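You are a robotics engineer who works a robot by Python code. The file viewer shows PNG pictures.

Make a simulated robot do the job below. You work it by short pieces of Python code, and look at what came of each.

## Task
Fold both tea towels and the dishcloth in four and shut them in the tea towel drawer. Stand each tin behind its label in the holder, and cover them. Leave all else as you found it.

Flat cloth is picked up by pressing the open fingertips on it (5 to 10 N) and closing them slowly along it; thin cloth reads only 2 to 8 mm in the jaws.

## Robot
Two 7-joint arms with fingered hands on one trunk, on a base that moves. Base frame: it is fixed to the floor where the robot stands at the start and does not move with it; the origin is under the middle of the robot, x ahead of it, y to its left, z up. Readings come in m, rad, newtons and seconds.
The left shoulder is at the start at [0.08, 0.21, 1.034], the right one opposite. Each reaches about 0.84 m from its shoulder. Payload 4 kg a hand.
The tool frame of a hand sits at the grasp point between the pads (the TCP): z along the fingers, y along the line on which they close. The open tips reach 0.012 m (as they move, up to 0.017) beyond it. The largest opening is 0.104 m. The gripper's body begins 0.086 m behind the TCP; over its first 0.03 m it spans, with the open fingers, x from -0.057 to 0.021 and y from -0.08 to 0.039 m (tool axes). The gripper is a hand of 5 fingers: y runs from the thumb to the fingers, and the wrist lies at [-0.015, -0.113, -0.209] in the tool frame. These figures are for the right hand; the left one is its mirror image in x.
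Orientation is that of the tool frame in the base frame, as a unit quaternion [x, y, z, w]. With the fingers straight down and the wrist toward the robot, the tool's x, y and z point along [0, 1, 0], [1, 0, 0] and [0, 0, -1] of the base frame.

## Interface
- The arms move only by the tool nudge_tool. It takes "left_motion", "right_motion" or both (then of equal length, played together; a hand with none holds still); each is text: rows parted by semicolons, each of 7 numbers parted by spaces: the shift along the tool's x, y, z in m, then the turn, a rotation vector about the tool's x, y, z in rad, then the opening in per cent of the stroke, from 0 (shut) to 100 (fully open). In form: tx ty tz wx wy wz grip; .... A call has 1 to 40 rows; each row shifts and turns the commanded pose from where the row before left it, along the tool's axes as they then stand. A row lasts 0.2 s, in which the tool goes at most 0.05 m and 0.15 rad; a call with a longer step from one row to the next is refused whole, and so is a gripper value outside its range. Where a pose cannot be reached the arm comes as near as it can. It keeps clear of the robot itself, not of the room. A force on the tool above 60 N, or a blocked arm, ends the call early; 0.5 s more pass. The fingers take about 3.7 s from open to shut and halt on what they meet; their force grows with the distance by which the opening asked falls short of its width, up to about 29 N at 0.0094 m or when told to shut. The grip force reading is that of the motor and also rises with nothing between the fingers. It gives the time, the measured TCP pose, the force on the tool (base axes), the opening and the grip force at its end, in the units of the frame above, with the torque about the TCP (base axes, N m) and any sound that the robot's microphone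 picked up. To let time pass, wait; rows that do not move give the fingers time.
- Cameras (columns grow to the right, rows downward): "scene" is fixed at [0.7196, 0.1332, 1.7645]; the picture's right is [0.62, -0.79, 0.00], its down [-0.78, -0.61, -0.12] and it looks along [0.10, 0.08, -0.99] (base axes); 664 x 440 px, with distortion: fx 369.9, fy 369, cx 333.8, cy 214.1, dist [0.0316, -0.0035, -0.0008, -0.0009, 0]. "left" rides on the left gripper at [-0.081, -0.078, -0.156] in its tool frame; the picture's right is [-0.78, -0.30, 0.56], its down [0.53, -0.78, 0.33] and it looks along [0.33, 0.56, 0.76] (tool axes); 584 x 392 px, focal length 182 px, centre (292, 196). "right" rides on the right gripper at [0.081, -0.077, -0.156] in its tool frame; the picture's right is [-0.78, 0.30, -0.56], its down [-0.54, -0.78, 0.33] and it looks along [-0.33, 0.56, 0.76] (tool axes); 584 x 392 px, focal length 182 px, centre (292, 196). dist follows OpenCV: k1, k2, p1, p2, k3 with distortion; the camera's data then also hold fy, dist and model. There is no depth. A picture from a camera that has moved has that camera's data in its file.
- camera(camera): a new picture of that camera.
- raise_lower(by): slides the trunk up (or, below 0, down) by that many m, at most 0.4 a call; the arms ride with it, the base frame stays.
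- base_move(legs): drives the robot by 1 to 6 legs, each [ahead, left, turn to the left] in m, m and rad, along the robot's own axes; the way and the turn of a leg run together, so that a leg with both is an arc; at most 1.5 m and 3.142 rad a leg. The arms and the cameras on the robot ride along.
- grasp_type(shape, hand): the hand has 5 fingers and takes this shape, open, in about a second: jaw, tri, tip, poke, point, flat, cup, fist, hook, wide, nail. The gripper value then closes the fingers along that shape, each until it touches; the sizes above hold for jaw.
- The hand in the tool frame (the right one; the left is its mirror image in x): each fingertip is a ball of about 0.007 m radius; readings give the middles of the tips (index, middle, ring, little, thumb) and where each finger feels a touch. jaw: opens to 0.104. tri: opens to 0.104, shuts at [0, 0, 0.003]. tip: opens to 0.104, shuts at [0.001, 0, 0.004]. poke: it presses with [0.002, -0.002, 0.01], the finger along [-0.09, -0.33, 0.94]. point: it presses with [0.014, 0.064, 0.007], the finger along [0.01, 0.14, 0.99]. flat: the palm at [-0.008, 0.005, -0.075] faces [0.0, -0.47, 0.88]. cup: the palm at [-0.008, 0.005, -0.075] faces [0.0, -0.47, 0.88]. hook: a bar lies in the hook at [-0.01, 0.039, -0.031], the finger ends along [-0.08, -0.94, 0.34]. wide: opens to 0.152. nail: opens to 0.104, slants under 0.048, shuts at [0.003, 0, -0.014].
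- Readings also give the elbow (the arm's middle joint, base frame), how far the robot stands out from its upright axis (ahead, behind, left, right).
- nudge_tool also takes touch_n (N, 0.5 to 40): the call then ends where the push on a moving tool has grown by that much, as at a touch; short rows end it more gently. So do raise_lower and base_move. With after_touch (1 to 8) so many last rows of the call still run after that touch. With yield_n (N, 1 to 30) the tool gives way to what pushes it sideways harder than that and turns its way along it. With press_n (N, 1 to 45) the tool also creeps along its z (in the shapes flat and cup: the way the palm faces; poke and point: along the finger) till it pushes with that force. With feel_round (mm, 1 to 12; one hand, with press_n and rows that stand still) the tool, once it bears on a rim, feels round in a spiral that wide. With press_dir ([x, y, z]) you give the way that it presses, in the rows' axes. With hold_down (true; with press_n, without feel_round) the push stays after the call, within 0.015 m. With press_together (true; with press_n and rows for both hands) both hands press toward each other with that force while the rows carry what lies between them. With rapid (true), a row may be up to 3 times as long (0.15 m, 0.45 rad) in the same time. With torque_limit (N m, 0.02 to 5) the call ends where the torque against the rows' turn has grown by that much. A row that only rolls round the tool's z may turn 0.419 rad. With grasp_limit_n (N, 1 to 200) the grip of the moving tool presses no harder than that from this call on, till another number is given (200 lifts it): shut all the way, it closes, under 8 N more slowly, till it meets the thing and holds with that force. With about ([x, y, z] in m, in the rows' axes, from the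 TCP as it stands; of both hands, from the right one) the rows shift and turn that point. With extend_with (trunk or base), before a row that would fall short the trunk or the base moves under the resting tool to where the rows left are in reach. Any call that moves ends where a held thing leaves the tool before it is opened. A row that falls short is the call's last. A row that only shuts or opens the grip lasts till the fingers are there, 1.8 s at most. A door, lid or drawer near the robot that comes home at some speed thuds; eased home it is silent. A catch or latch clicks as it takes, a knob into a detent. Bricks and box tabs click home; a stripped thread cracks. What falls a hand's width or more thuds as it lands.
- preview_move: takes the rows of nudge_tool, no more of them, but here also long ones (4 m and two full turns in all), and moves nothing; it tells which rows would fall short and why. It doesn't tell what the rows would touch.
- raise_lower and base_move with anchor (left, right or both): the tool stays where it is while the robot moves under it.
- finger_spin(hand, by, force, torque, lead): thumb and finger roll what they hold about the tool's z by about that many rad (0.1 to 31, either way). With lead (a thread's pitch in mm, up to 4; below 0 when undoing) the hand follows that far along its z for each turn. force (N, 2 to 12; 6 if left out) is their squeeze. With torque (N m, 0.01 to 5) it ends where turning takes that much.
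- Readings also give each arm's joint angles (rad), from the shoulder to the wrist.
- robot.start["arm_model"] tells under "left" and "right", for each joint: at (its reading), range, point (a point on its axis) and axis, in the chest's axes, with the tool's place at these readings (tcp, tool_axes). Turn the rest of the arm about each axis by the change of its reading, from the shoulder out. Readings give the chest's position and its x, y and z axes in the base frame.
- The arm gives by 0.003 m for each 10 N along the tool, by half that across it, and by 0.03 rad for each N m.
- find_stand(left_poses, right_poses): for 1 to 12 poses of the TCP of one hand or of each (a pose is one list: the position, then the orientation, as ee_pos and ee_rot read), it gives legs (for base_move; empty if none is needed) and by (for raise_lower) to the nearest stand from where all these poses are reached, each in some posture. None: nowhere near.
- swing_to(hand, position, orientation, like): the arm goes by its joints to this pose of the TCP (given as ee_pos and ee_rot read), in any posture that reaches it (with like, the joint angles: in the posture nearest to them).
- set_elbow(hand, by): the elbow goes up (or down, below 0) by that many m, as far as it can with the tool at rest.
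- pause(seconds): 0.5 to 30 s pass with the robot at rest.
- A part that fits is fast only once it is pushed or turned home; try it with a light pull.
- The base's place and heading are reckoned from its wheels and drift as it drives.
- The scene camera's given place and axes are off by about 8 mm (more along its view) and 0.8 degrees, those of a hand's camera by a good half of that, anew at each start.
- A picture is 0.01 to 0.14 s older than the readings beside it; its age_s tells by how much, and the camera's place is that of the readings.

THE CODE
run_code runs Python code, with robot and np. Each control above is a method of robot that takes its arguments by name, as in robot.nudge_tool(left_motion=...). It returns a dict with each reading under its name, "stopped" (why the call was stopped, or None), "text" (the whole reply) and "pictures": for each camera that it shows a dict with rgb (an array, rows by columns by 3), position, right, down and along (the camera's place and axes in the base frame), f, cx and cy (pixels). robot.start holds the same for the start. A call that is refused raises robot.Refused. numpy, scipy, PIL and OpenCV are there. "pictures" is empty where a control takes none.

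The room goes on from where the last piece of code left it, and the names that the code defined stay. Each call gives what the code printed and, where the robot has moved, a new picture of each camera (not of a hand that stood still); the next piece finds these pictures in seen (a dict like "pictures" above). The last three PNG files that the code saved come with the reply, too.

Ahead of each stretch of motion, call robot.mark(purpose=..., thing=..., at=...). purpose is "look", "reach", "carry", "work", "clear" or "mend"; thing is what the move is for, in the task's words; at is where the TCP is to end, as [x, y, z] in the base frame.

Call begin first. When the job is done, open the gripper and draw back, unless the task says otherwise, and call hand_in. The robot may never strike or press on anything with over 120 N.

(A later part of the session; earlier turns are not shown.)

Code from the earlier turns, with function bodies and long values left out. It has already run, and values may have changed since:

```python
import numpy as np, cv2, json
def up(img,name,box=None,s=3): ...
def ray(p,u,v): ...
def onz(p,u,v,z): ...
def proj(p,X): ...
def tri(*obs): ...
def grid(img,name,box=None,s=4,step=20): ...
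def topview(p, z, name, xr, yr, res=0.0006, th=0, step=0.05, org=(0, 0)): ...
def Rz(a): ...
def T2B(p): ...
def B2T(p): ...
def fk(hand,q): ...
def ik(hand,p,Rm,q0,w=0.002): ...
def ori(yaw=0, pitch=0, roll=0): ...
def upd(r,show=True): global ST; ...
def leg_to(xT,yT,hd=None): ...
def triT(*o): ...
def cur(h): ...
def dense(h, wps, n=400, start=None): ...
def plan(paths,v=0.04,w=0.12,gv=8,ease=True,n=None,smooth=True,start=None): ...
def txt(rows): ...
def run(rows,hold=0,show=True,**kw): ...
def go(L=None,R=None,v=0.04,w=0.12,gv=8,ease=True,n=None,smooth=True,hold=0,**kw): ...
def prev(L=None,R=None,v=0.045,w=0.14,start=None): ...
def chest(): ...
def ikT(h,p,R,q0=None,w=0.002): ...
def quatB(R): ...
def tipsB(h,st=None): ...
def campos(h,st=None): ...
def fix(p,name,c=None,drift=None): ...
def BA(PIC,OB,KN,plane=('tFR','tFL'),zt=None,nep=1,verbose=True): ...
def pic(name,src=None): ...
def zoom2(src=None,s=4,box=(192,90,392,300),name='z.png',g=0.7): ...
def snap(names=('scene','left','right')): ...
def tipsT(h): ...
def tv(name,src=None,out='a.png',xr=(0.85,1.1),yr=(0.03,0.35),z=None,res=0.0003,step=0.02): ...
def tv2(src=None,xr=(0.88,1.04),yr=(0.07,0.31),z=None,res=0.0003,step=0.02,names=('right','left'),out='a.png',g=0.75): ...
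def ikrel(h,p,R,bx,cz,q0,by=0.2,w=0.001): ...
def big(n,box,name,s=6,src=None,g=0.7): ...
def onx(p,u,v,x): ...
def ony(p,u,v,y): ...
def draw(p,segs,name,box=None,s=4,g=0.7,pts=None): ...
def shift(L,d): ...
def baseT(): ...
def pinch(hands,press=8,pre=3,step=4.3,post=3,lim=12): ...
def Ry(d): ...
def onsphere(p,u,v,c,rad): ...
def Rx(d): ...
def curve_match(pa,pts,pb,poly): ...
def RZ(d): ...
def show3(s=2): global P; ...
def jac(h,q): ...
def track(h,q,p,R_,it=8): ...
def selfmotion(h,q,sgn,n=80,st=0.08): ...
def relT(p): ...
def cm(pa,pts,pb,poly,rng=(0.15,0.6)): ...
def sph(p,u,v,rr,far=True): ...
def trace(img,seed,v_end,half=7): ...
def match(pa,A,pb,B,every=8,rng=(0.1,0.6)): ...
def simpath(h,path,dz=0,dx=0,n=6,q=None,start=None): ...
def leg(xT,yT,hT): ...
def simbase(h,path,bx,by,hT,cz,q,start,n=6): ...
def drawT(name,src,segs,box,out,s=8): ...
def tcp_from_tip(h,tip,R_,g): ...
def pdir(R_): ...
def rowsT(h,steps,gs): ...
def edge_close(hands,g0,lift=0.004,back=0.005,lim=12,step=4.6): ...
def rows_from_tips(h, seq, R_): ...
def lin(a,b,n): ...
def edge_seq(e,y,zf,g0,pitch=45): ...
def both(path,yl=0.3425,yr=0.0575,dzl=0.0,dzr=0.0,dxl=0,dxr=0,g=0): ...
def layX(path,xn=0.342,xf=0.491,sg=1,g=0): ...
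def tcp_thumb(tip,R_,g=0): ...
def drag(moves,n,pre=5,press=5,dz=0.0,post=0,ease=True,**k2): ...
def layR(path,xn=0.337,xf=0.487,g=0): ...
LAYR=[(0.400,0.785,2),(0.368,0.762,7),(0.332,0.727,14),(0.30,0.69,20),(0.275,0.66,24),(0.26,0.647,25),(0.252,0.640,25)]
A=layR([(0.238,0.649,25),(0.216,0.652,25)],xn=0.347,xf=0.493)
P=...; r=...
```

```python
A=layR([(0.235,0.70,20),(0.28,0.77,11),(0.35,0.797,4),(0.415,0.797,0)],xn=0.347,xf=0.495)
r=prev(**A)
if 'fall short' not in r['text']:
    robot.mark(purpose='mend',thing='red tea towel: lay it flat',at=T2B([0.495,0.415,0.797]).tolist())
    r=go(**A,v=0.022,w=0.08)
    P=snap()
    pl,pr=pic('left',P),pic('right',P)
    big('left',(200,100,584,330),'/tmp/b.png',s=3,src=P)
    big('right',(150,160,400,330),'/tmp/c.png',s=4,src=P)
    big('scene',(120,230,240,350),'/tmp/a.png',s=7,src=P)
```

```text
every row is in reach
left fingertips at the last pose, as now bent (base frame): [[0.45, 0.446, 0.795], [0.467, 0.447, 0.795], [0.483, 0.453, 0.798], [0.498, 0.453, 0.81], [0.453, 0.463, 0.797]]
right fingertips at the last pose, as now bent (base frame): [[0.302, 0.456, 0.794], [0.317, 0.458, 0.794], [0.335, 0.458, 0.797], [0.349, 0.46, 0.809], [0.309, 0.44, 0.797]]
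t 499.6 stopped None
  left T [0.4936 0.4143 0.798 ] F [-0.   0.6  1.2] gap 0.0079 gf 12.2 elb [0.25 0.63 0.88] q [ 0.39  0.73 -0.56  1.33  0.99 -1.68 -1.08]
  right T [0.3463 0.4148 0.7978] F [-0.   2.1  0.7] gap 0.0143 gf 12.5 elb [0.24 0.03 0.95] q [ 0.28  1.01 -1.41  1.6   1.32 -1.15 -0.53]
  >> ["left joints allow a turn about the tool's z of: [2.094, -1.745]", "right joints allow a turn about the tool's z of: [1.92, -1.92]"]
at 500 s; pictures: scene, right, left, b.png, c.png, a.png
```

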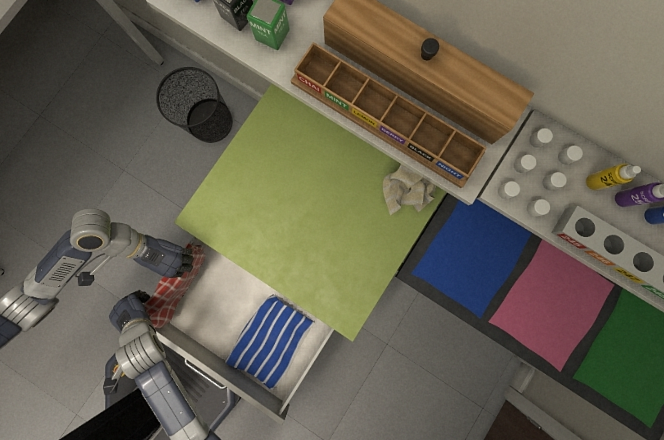

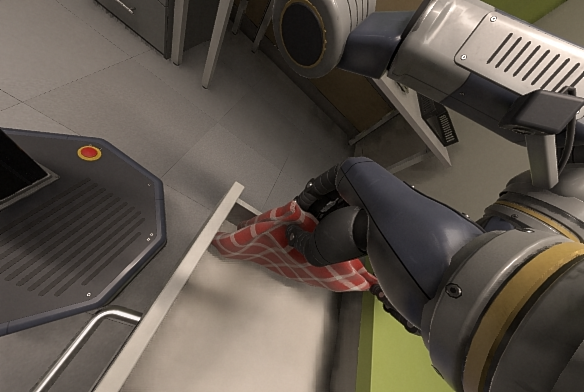

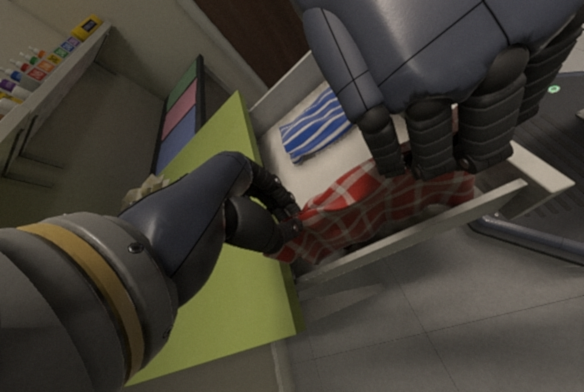

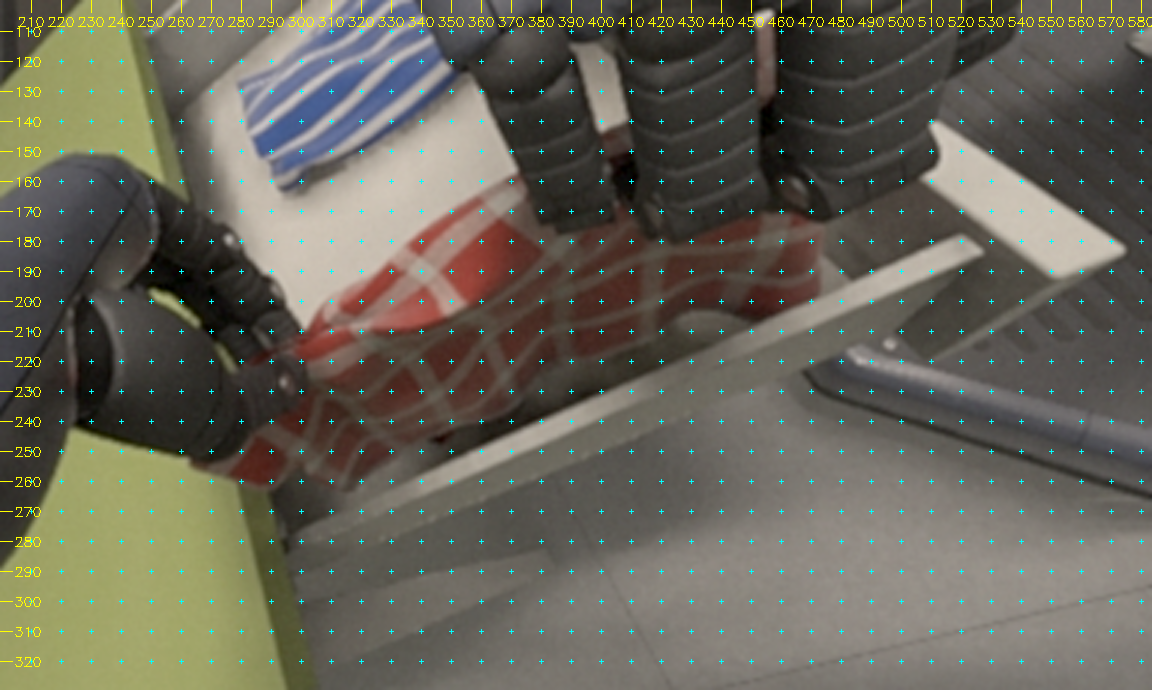

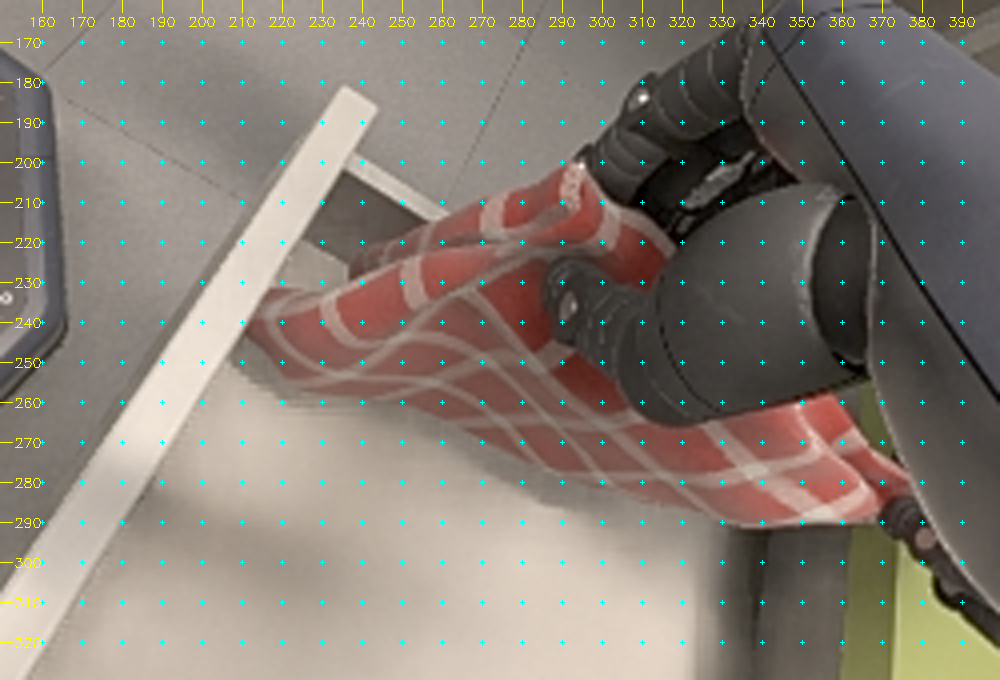

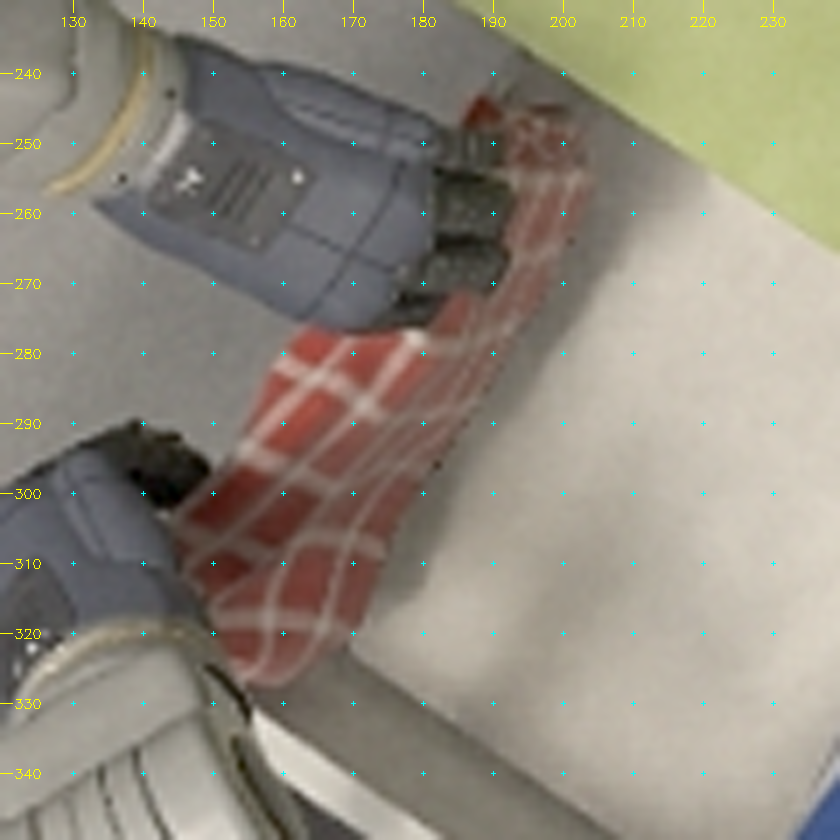

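```python
print([B2T(onz(pr,211,243,z)) for z in (0.62,0.64)],[B2T(onz(pr,290,277,z)) for z in (0.62,0.64)])
A=layR([(0.385,0.784,4),(0.345,0.765,10),(0.305,0.73,16),(0.273,0.688,21),(0.25,0.658,24),(0.238,0.641,25)],xn=0.348,xf=0.494)
r=prev(**A)
if 'fall short' not in r['text']:
    robot.mark(purpose='mend',thing='red tea towel: lay it flat',at=T2B([0.494,0.238,0.641]).tolist())
    r=go(**A,v=0.018,w=0.08)
    P=snap()
    tv('left',P,'/tmp/a.png',xr=(0.27,0.58),yr=(0.15,0.44),z=0.622,res=0.00035)
    big('right',(250,150,400,330),'/tmp/c.png',s=5,src=P)
```

```text
[array([0.3025, 0.4057, 0.62  ]), array([0.3002, 0.4015, 0.64  ])] [array([0.4682, 0.4128, 0.62  ]), array([0.4558, 0.4082, 0.64  ])]
every row is in reach
left fingertips at the last pose, as now bent (base frame): [[0.465, 0.273, 0.633], [0.482, 0.273, 0.634], [0.499, 0.278, 0.639], [0.515, 0.272, 0.649], [0.469, 0.285, 0.642]]
right fingertips at the last pose, as now bent (base frame): [[0.319, 0.279, 0.643], [0.334, 0.281, 0.643], [0.352, 0.28, 0.645], [0.366, 0.278, 0.657], [0.326, 0.263, 0.64]]
t 504.6 stopped None
  left T [0.4941 0.2377 0.641 ] F [-2.8 -1.7  3.3] gap 0.0079 gf 12.1 elb [0.3  0.46 0.95] q [-0.37  1.03 -0.69  0.32  0.78 -1.15 -0.91]
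  right T [0.3479 0.2375 0.642 ] F [-0.7  1.2  0.5] gap 0.0143 gf 12.7 elb [ 0.08 -0.01  0.87] q [ 0.96  0.62 -1.52  1.19  1.69 -1.24 -1.7 ]
  >> ["left joints allow a turn about the tool's z of: [0.0, -1.571]", "right joints allow a turn about the tool's z of: [3.491, -1.571]"]
at 505 s; pictures: scene, right, left, a.png, c.png
```

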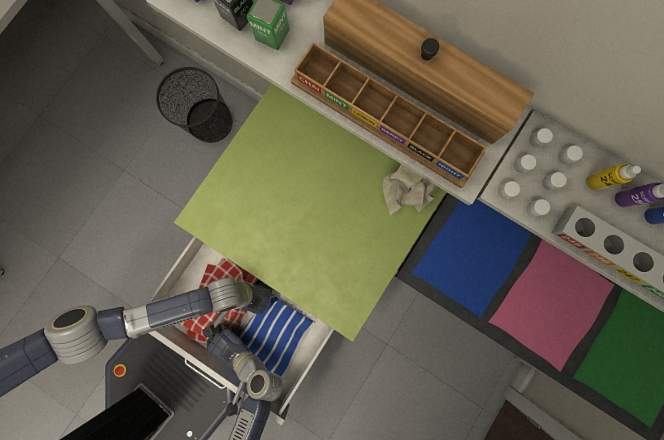

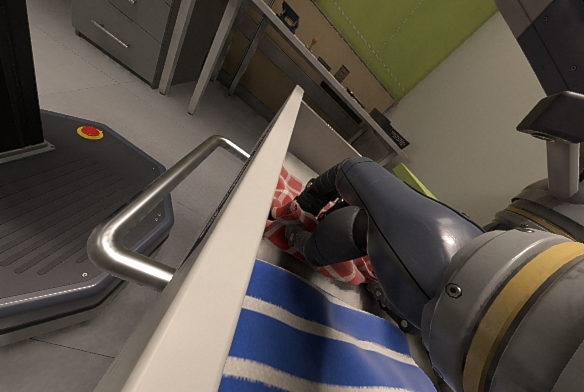

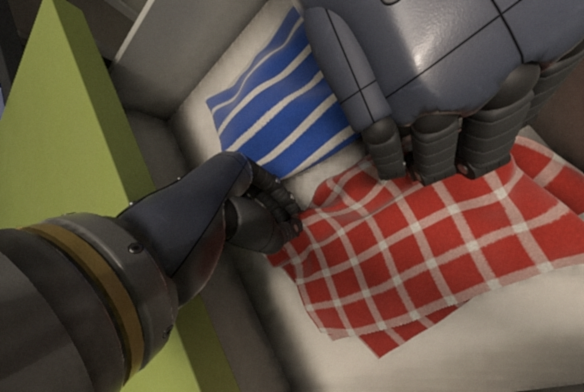

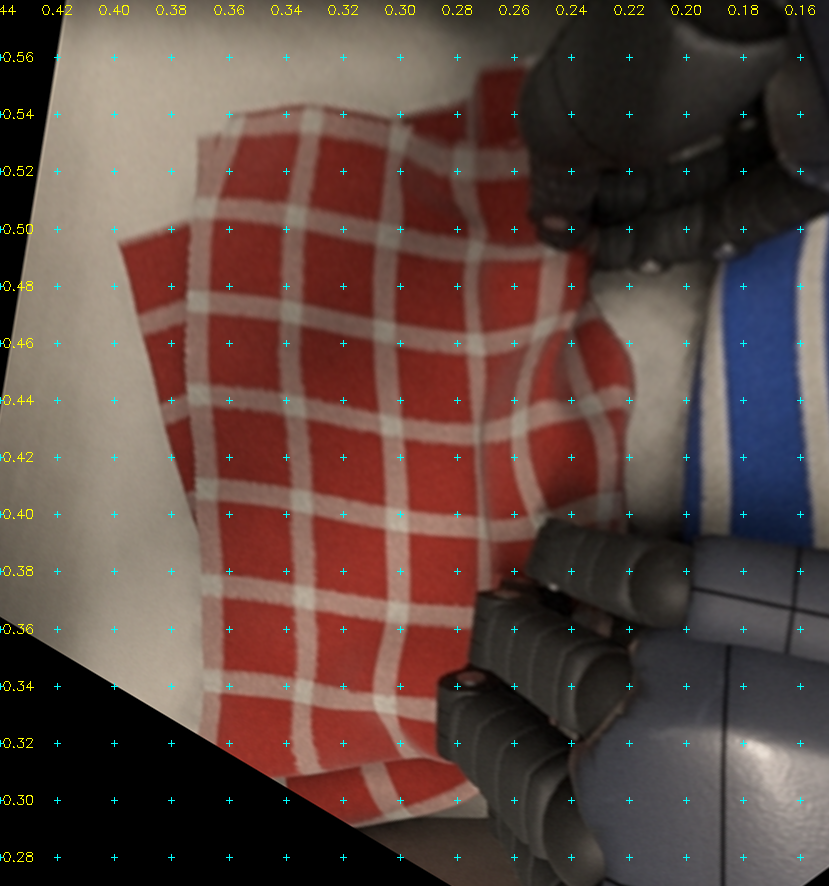

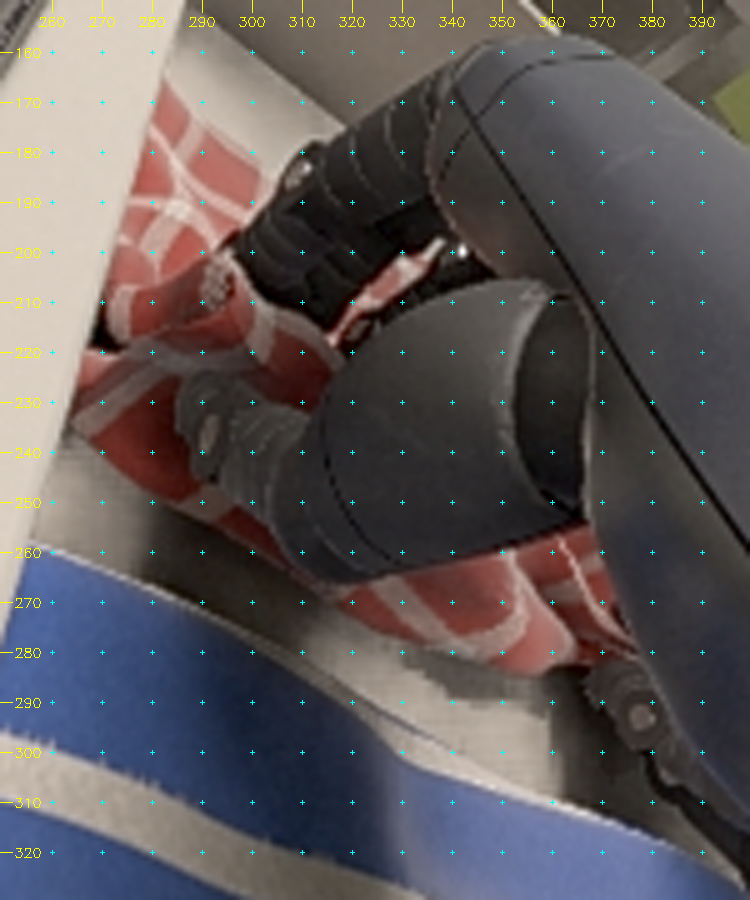

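```python
robot.mark(purpose='clear',thing='red tea towel',at=T2B([0.48,0.22,0.80]).tolist())
r=go(L=[((0.494,0.236,0.645),ori(-90,-25),26)],R=[((0.348,0.236,0.644),ori(90,20),26)],gv=5,ease=False,hold=1)
Lp=[((0.494,0.217,0.666),ori(-90,-24),26),((0.49,0.205,0.72),ori(-88,-18),26),((0.48,0.25,0.80),ori(-75,-5),26)]
Rp=[((0.348,0.217,0.665),ori(90,20),26),((0.35,0.195,0.72),ori(88,18),26),((0.37,0.15,0.80),ori(70,10),26)]
r=prev(L=Lp,R=Rp)
if 'fall short' not in r['text']:
    r=go(L=Lp,R=Rp,v=0.025)
    P=snap()
    tv('scene',P,'/tmp/a.png',xr=(0.25,0.62),yr=(0.10,0.50),z=0.622,res=0.0005)
    tv('left',P,'/tmp/b.png',xr=(0.27,0.60),yr=(0.15,0.46),z=0.622,res=0.0004)
    tv('right',P,'/tmp/c.png',xr=(0.27,0.60),yr=(0.15,0.46),z=0.622,res=0.0004)
```

```text
t 506.2 stopped None
  left T [0.4937 0.2356 0.6445] F [-1.6  2.4  1.4] gap 0.0268 gf 0.1 elb [0.3  0.45 0.95] q [-0.39  1.05 -0.69  0.3   0.78 -1.16 -0.91]
  right T [0.3477 0.2359 0.6438] F [ 0.5  1.9 -0.2] gap 0.0261 gf 0.0 elb [ 0.08 -0.01  0.87] q [ 0.96  0.62 -1.52  1.18  1.7  -1.25 -1.7 ]
  >> ["left joints allow a turn about the tool's z of: [0.0, -1.745]", "right joints allow a turn about the tool's z of: [3.491, -1.571]"]
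every row is in reach
left fingertips at the last pose, as now bent (base frame): [[0.456, 0.271, 0.795], [0.472, 0.276, 0.795], [0.488, 0.282, 0.799], [0.504, 0.284, 0.811], [0.448, 0.312, 0.799]]
right fingertips at the last pose, as now bent (base frame): [[0.355, 0.204, 0.8], [0.371, 0.199, 0.8], [0.387, 0.195, 0.804], [0.401, 0.19, 0.816], [0.35, 0.162, 0.793]]
t 508.4 stopped None
  left T [0.4791 0.2506 0.8004] F [-1.3  0.8  0.7] gap 0.0268 gf 0.1 elb [0.28 0.55 0.9 ] q [-0.01  0.82 -0.64  1.26  0.74 -1.43 -0.48]
  right T [0.3703 0.1496 0.8004] F [-1.2  1.7  0.2] gap 0.0261 gf 0.0 elb [ 0.05 -0.08  0.93] q [ 1.2   0.9  -1.44  1.67  1.6  -1.28 -1.04]
  >> ["left joints allow a turn about the tool's z of: [1.222, -2.793]", "right joints allow a turn about the tool's z of: [2.269, -2.443]"]
at 508 s; pictures: scene, right, left, a.png, b.png, c.png
```

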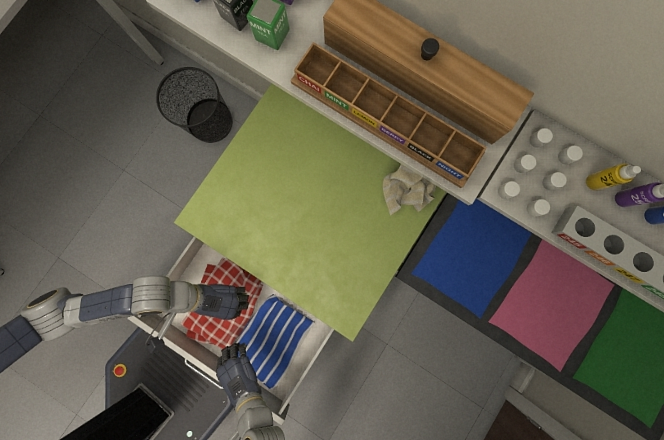

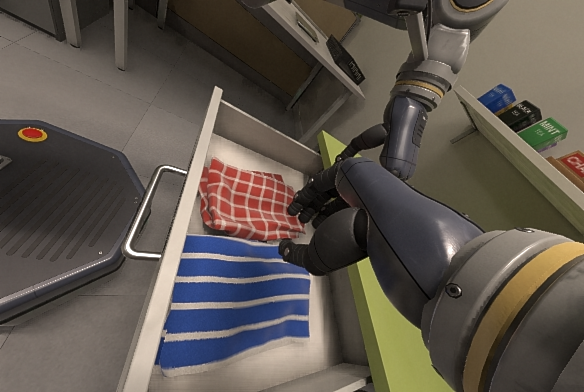

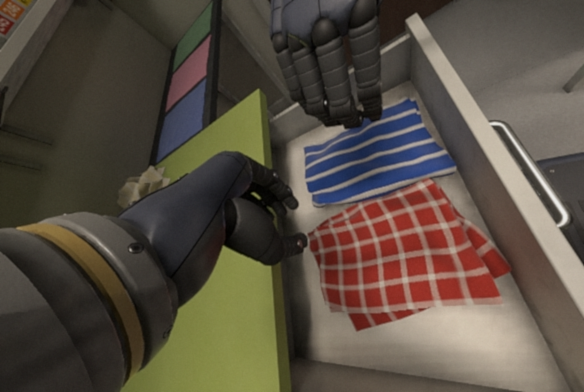

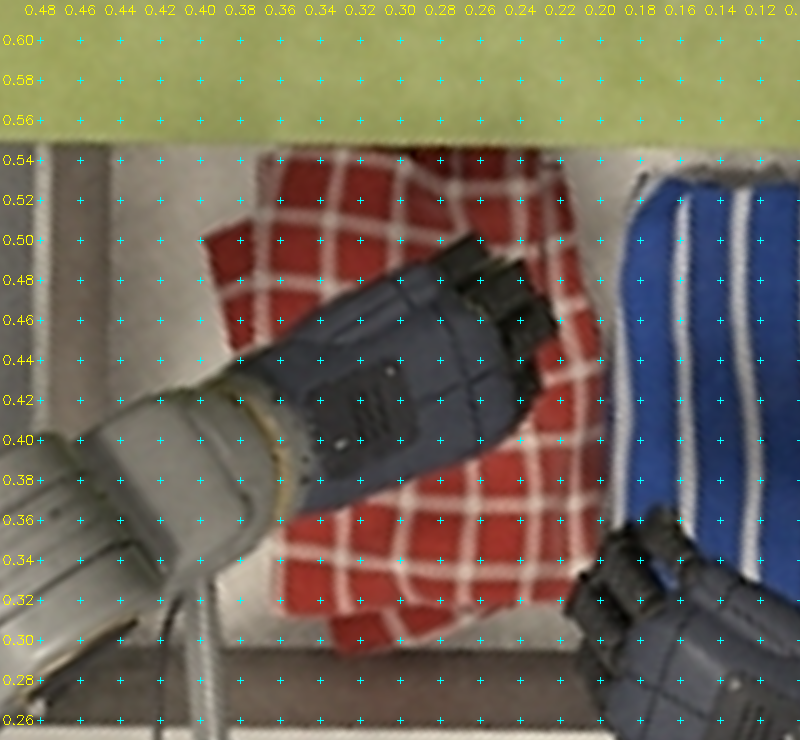

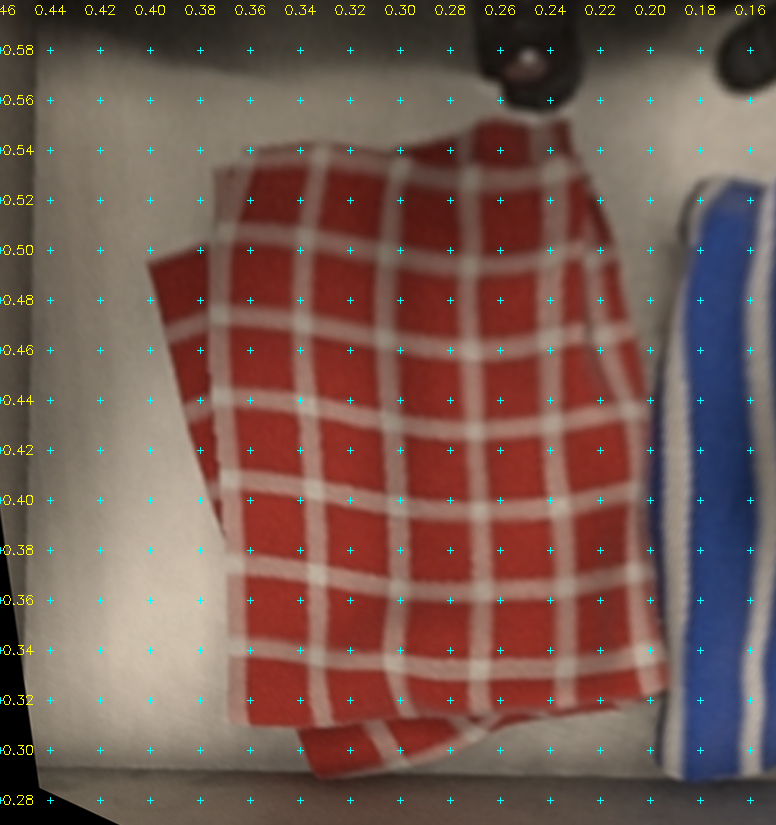

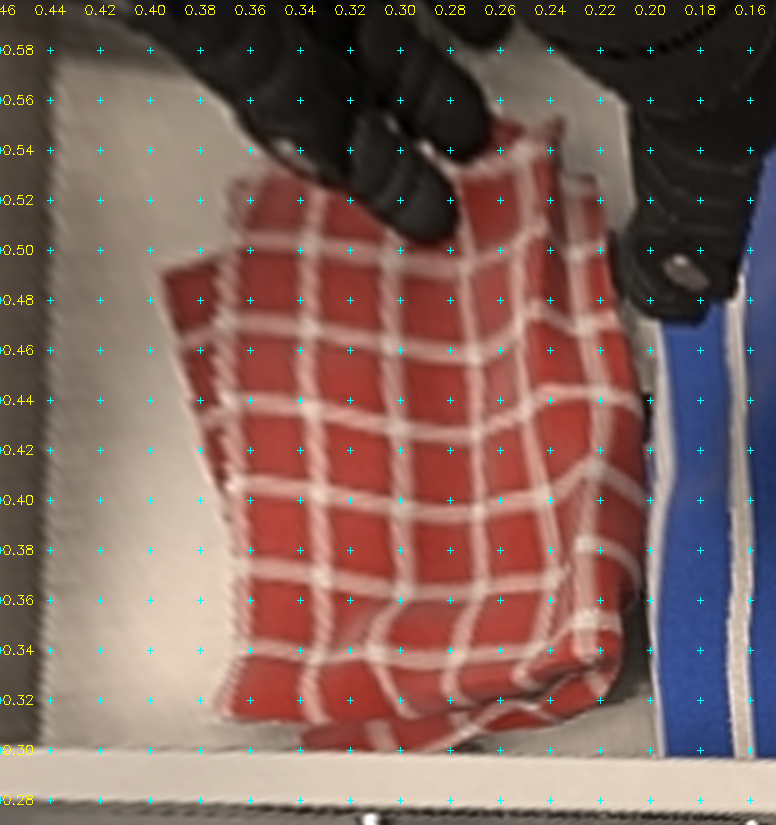

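```python
RS=ori(-96,-20)
def tcp_mid(tip,R_,g,h): return np.array(tip)-R_@np.array([0.011*(1 if h=='left' else -1),0.007+0.052*g/100,0.004])
p1=tcp_mid((0.483,0.3865,0.634),RS,15,'left')
Lp=[((0.474,0.35,0.755),ori(-88,-14),18),(p1+[0,0,0.04],RS,15),(p1,RS,15)]
print(p1)
r=prev(L=Lp+[(p1+[0.03,0,-0.01],RS,15)]);print(np.round(simpath('left',Lp),2))
if 'fall short' not in r['text']:
    robot.mark(purpose='mend',thing='red tea towel: smooth the inner corner',at=T2B(p1).tolist())
    r=go(L=Lp,v=0.025)
    print(tipsT('left'))
    P=snap()
    big('left',(230,150,430,330),'/tmp/a.png',s=5,src=P)
    tv('right',P,'/tmp/c.png',xr=(0.40,0.60),yr=(0.28,0.46),z=0.619,res=0.00025,step=0.01)
```

```text
[0.4734 0.4001 0.6428]
every row is in reach
left fingertips at the last pose, as now bent (base frame): [[0.459, 0.425, 0.621], [0.476, 0.424, 0.621], [0.493, 0.422, 0.625], [0.508, 0.416, 0.635], [0.466, 0.463, 0.636]]
[[-0.    0.82 -0.64  1.26  0.75 -1.43 -0.49]
 [ 0.19  0.76 -0.7   1.26  0.79 -1.59 -0.84]
 [ 0.27  0.68 -0.78  1.15  0.73 -1.52 -1.09]
 [ 0.25  0.65 -0.79  1.05  0.72 -1.42 -1.14]]
t 511.0 stopped None
  left T [0.4723 0.4003 0.6417] F [-2.2  0.4  2.4] gap 0.0177 gf 0.1 elb [0.24 0.6  0.87] q [ 0.24  0.64 -0.77  1.05  0.7  -1.43 -1.15]
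  right T [0.3701 0.1501 0.8002] F [-1.1  1.4  0.1] gap 0.0261 gf 0.1 elb [ 0.05 -0.08  0.93] q [ 1.2   0.9  -1.44  1.67  1.6  -1.28 -1.04]
  >> ["left joints allow a turn about the tool's z of: [0.873, -3.142]"]
[[0.4655 0.3888 0.632 ]
 [0.4816 0.3862 0.6328]
 [0.4983 0.382  0.6359]
 [0.5117 0.3744 0.6472]
 [0.4734 0.4162 0.6441]]
at 511 s; pictures: scene, left, a.png, c.png
```

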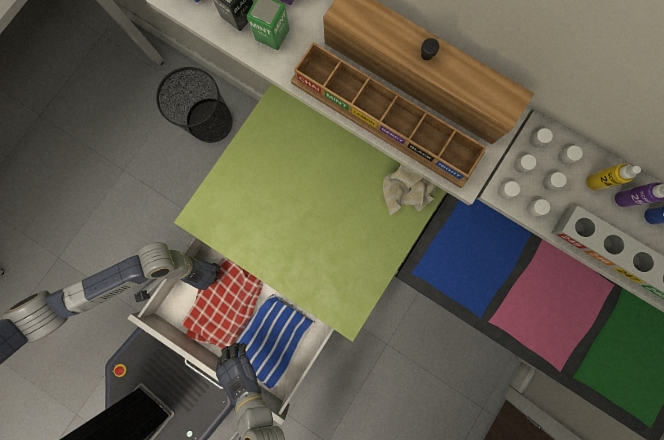

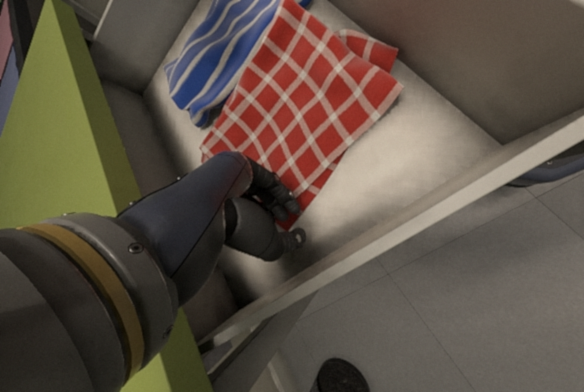

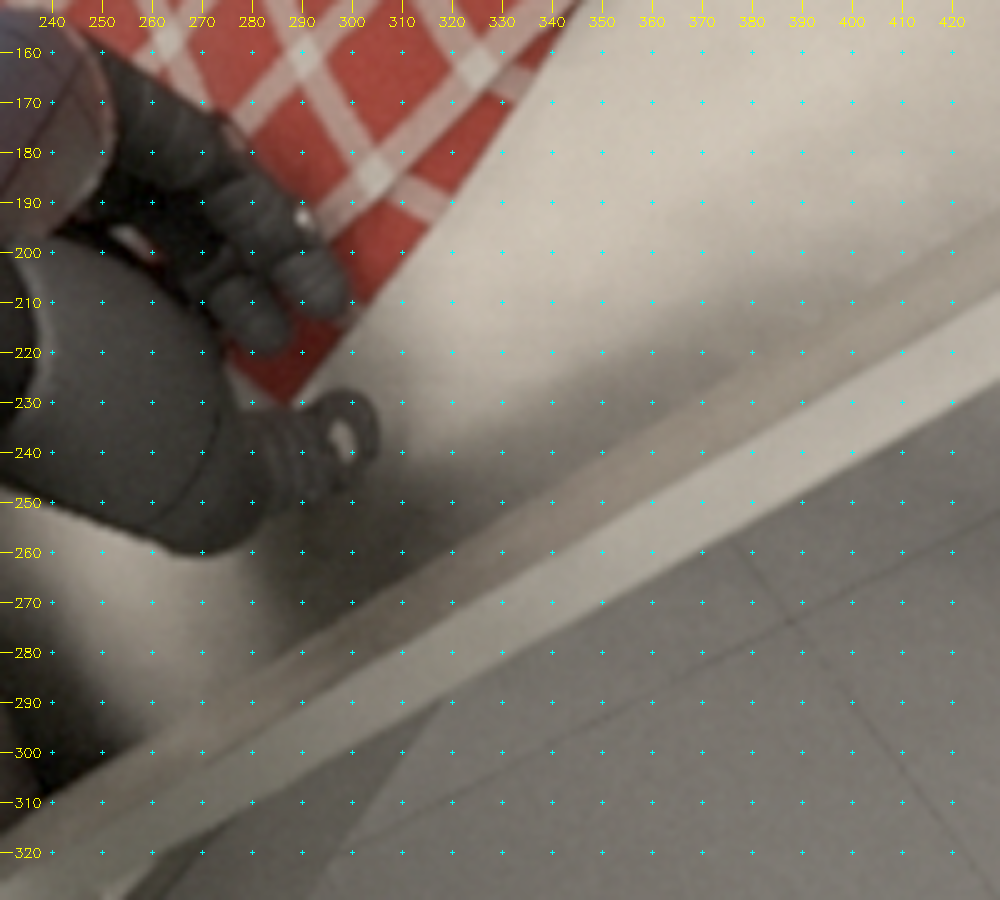

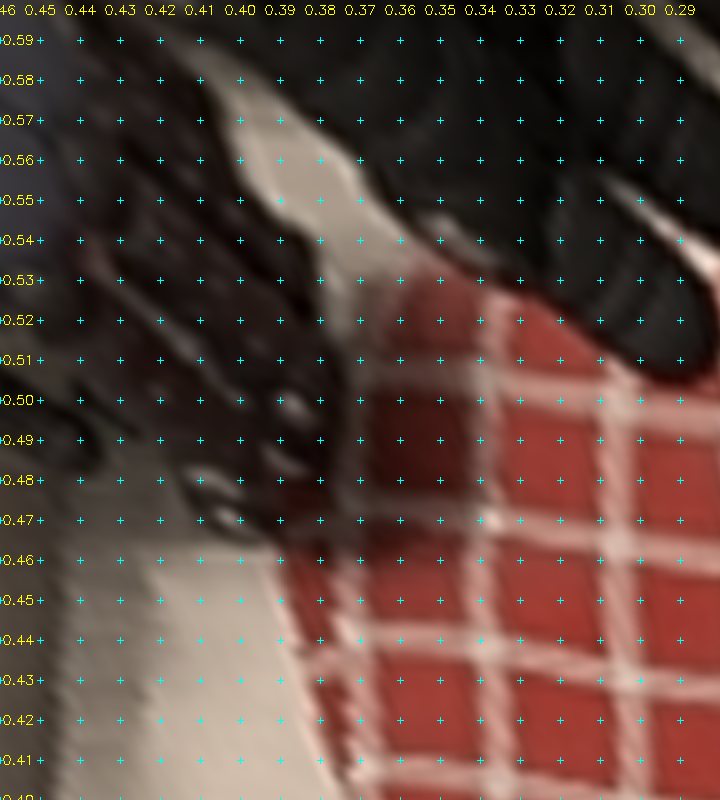

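```python
r=drag({'left':(0.031,-0.001)},5,pre=5,press=5,dz=-0.007)
p,R_=cur('left')
r=go(L=[(p+[-0.004,0,0.035],R_,15),((0.485,0.37,0.78),ori(-75,-6),15)],v=0.03)
P=snap()
tv('scene',P,'/tmp/a.png',xr=(0.25,0.62),yr=(0.10,0.50),z=0.622,res=0.0005)
tv('left',P,'/tmp/b.png',xr=(0.27,0.60),yr=(0.15,0.46),z=0.622,res=0.0004)
```

```text
t 513.4 stopped None
  left T [0.5034 0.3994 0.6313] F [-2.2  0.3 -0.4] gap 0.0177 gf 0.0 elb [0.26 0.59 0.88] q [ 0.17  0.74 -0.73  0.85  0.76 -1.35 -1.22]
  right T [0.3702 0.1501 0.8002] F [-1.1  1.8  0.3] gap 0.0261 gf 0.1 elb [ 0.05 -0.08  0.93] q [ 1.2   0.9  -1.44  1.67  1.6  -1.28 -1.04]
left [[0.4967 0.3879 0.6216]
 [0.5128 0.3854 0.6224]
 [0.5045 0.4153 0.6337]]
t 515.2 stopped None
  left T [0.4846 0.3699 0.7808] F [0.2 0.7 1.2] gap 0.0177 gf 0.0 elb [0.24 0.6  0.87] q [ 0.26  0.66 -0.58  1.42  0.76 -1.57 -0.73]
  right T [0.3702 0.1501 0.8002] F [-1.2  1.6  0.1] gap 0.0261 gf 0.1 elb [ 0.05 -0.08  0.93] q [ 1.19  0.9  -1.44  1.67  1.6  -1.28 -1.04]
  >> ["left joints allow a turn about the tool's z of: [1.745, -3.665]"]
at 515 s; pictures: scene, left, a.png, b.png
```

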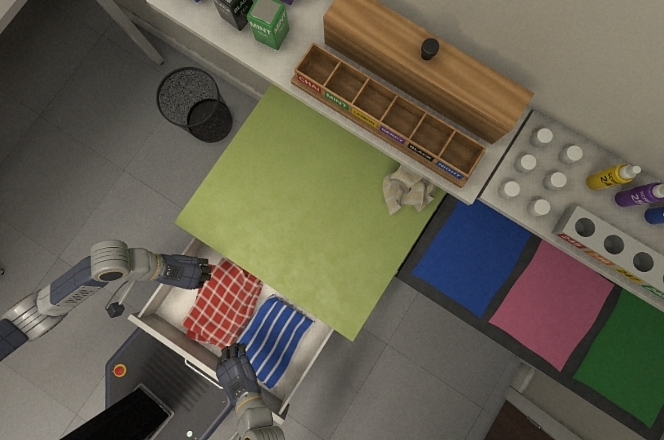

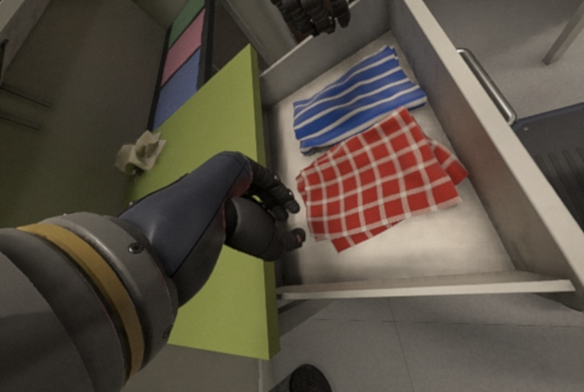

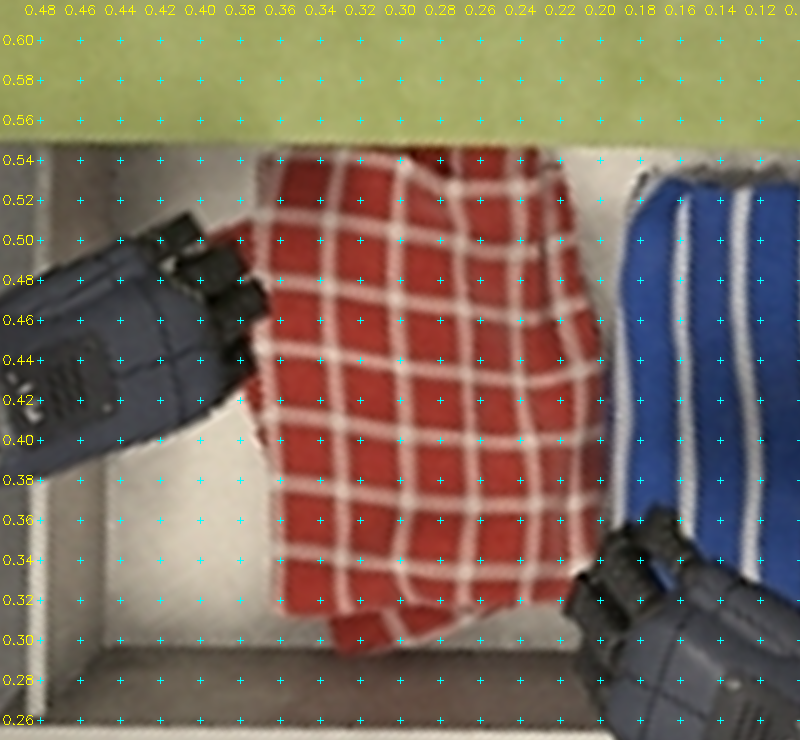

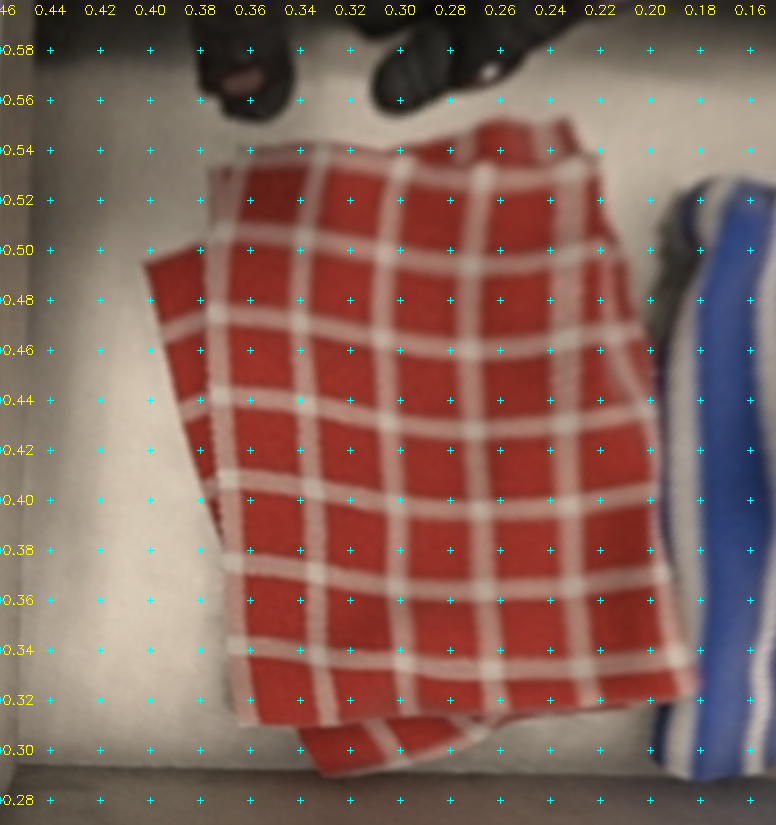

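```python
p1=tcp_mid((0.486,0.390,0.622),RS,15,'left')
Lp=[((0.477,0.395,0.70),ori(-92,-17),15),(p1+[0,0,0.02],RS,15),(p1,RS,15)]
robot.mark(purpose='mend',thing='red tea towel: smooth the inner corner',at=T2B(p1+[0.03,0,0]).tolist())
r=go(L=Lp,v=0.025)
r=upd(robot.nudge_tool(left_motion=rowsT('left',[[0,0,-0.001]]*3+[[0,0,0]]*3,[15]*6),press_n=6,press_dir=pdir(cur('left')[1]),hold_down=True))
print(tipsT('left'),r['text'][-600:])
```

```text
t 517.2 stopped None
  left T [0.4757 0.4039 0.6305] F [-2.   0.5  2.1] gap 0.0177 gf 0.1 elb [0.24 0.6  0.87] q [ 0.23  0.65 -0.76  1.01  0.7  -1.4  -1.17]
  right T [0.37   0.1501 0.8003] F [-1.3  1.5  0.3] gap 0.0261 gf 0.1 elb [ 0.05 -0.08  0.93] q [ 1.2   0.9  -1.44  1.67  1.6  -1.28 -1.04]
  >> ["left joints allow a turn about the tool's z of: [0.873, -3.142]"]
t 518.9 stopped None
  left T [0.4764 0.4033 0.6297] F [-1.   0.9  8.4] gap 0.0166 gf 0.1 elb [0.24 0.6  0.87] q [ 0.22  0.65 -0.76  1.    0.7  -1.39 -1.17]
  right T [0.3698 0.1501 0.8003] F [-0.9  1.5  0.4] gap 0.0261 gf 0.1 elb [ 0.05 -0.08  0.93] q [ 1.19  0.9  -1.44  1.67  1.6  -1.28 -1.04]
[[0.47   0.3928 0.6219]
 [0.4858 0.3894 0.6208]
 [0.5025 0.3851 0.6239]
 [0.5159 0.3776 0.6352]
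 [0.4774 0.4192 0.6322]] .1
right_shape: jaw
right_fingertips: [[0.0055, 0.021, 0.0049], [-0.0108, 0.0201, 0.0039], [-0.0275, 0.021, 0.0004], [-0.0422, 0.0217, -0.0118], [0.0, -0.0211, 0.0032]]
right_joint angles: [1.194, 0.901, -1.443, 1.669, 1.604, -1.276, -1.04]
right_elbow: [0.057, -0.074, 0.926]
left joints allow a turn about the tool's z of: [0.873, -3.142]
trunk travel left (down, up): [-0.49, 0.35]
robot x, y, heading: [-0.0648, 0.3679, -0.049]
stands out: [0.57, 0.27, 0.33, 0.51]
chest position: [-0.0671, 0.366, 1.1146]
chest axes: [[0.9988, -0.0499, -0.0018], [0.0499, 0.9988, 0.0007], [0.0018, -0.0007, 1.0]]
at 519 s; pictures: scene, left
```

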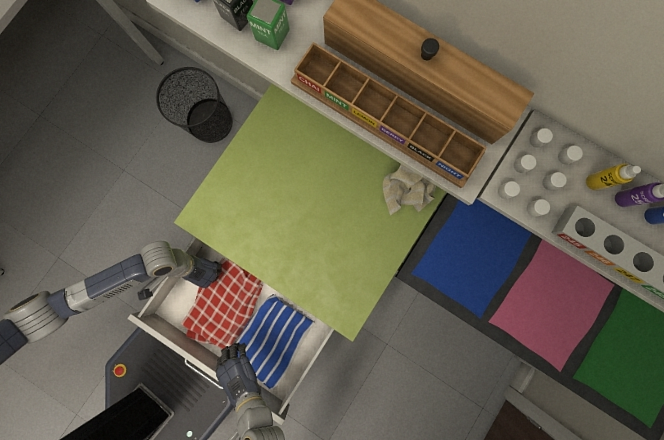

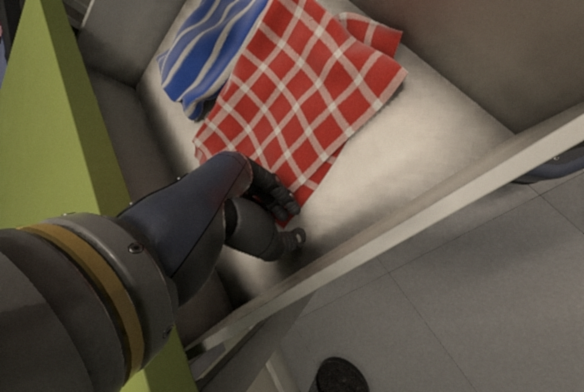

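```python
r=drag({'left':(0.030,-0.003)},5,pre=0,press=6)
P=snap()
tv('left',P,'/tmp/b.png',xr=(0.27,0.60),yr=(0.15,0.46),z=0.617,res=0.0004)
```

```text
t 520.4 stopped None
  left T [0.5057 0.4005 0.631 ] F [-2.  -0.1  5.8] gap 0.0183 gf 0.0 elb [0.26 0.59 0.88] q [ 0.16  0.75 -0.73  0.84  0.75 -1.35 -1.22]
  right T [0.3699 0.15   0.8003] F [-1.2  1.4  0.3] gap 0.0261 gf 0.1 elb [ 0.05 -0.08  0.93] q [ 1.19  0.9  -1.44  1.67  1.6  -1.28 -1.04]
left [[0.4982 0.3863 0.6211]
 [0.5152 0.3853 0.622 ]
 [0.5075 0.4162 0.6345]]
at 520 s; pictures: scene, left, b.png
```

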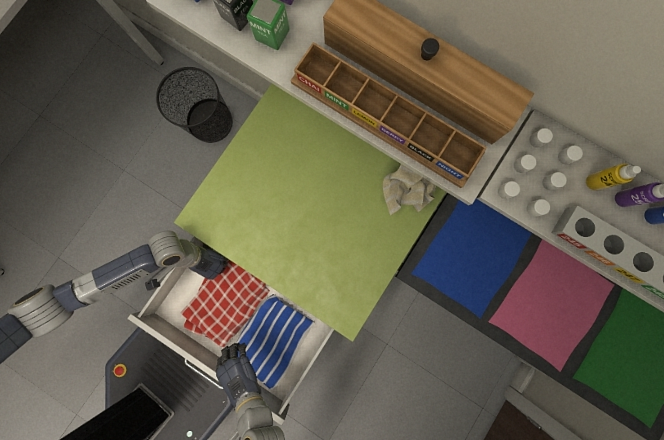

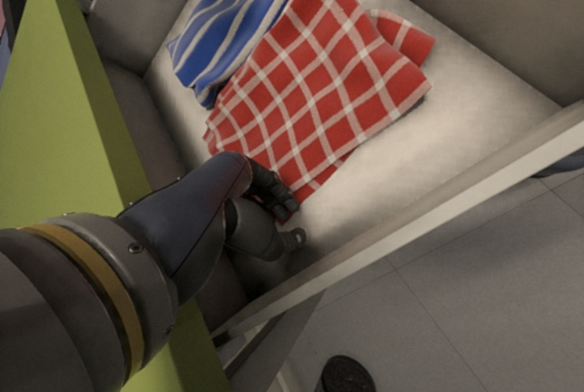

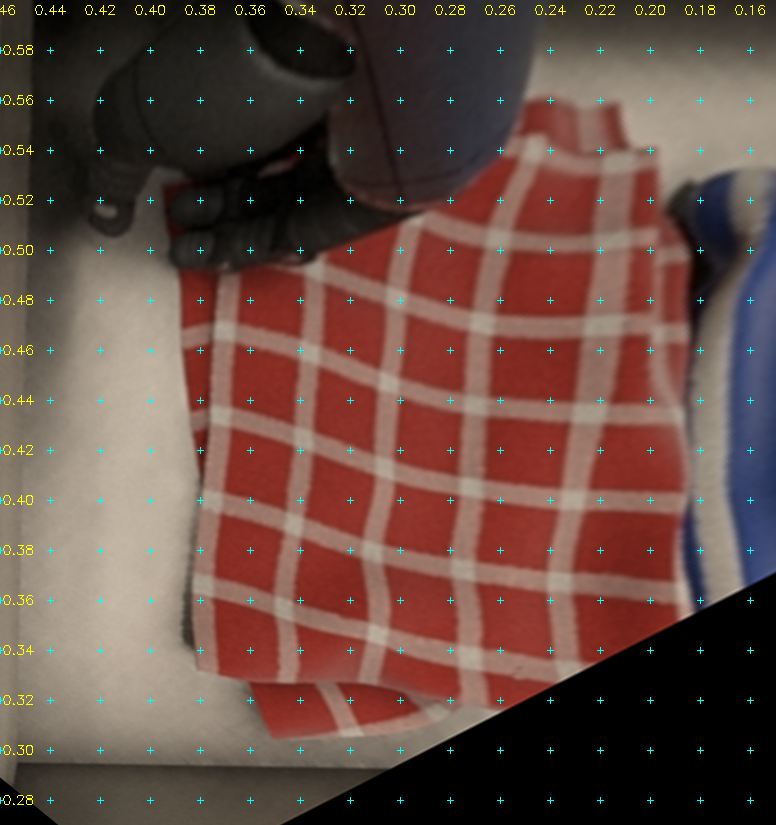

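```python
p,R_=cur('left')
robot.mark(purpose='clear',thing='red tea towel',at=T2B([0.49,0.37,0.81]).tolist())
r=go(L=[(p+[-0.004,0.002,0.035],R_,15),((0.49,0.37,0.81),ori(-70,-4),10)],v=0.03)
P=snap()
tv('left',P,'/tmp/b.png',xr=(0.27,0.60),yr=(0.15,0.46),z=0.617,res=0.0004)
big('scene',(365,150,455,230),'/tmp/a.png',s=10,src=P)
tv('scene',P,'/tmp/c.png',xr=(0.86,1.10),yr=(-0.12,0.14),z=0.745,res=0.0003)
```

```text
t 522.6 stopped None
  left T [0.4895 0.3702 0.8089] F [-0.4  1.4  0.9] gap 0.0126 gf 0.1 elb [0.25 0.6  0.87] q [ 0.26  0.69 -0.55  1.47  0.74 -1.59 -0.62]
  right T [0.3701 0.1501 0.8002] F [-1.2  2.1  0.3] gap 0.0261 gf 0.0 elb [ 0.05 -0.08  0.93] q [ 1.19  0.9  -1.44  1.67  1.6  -1.28 -1.04]
  >> ["left joints allow a turn about the tool's z of: [1.92, -3.665]"]
at 523 s; pictures: scene, left, b.png, a.png, c.png
```

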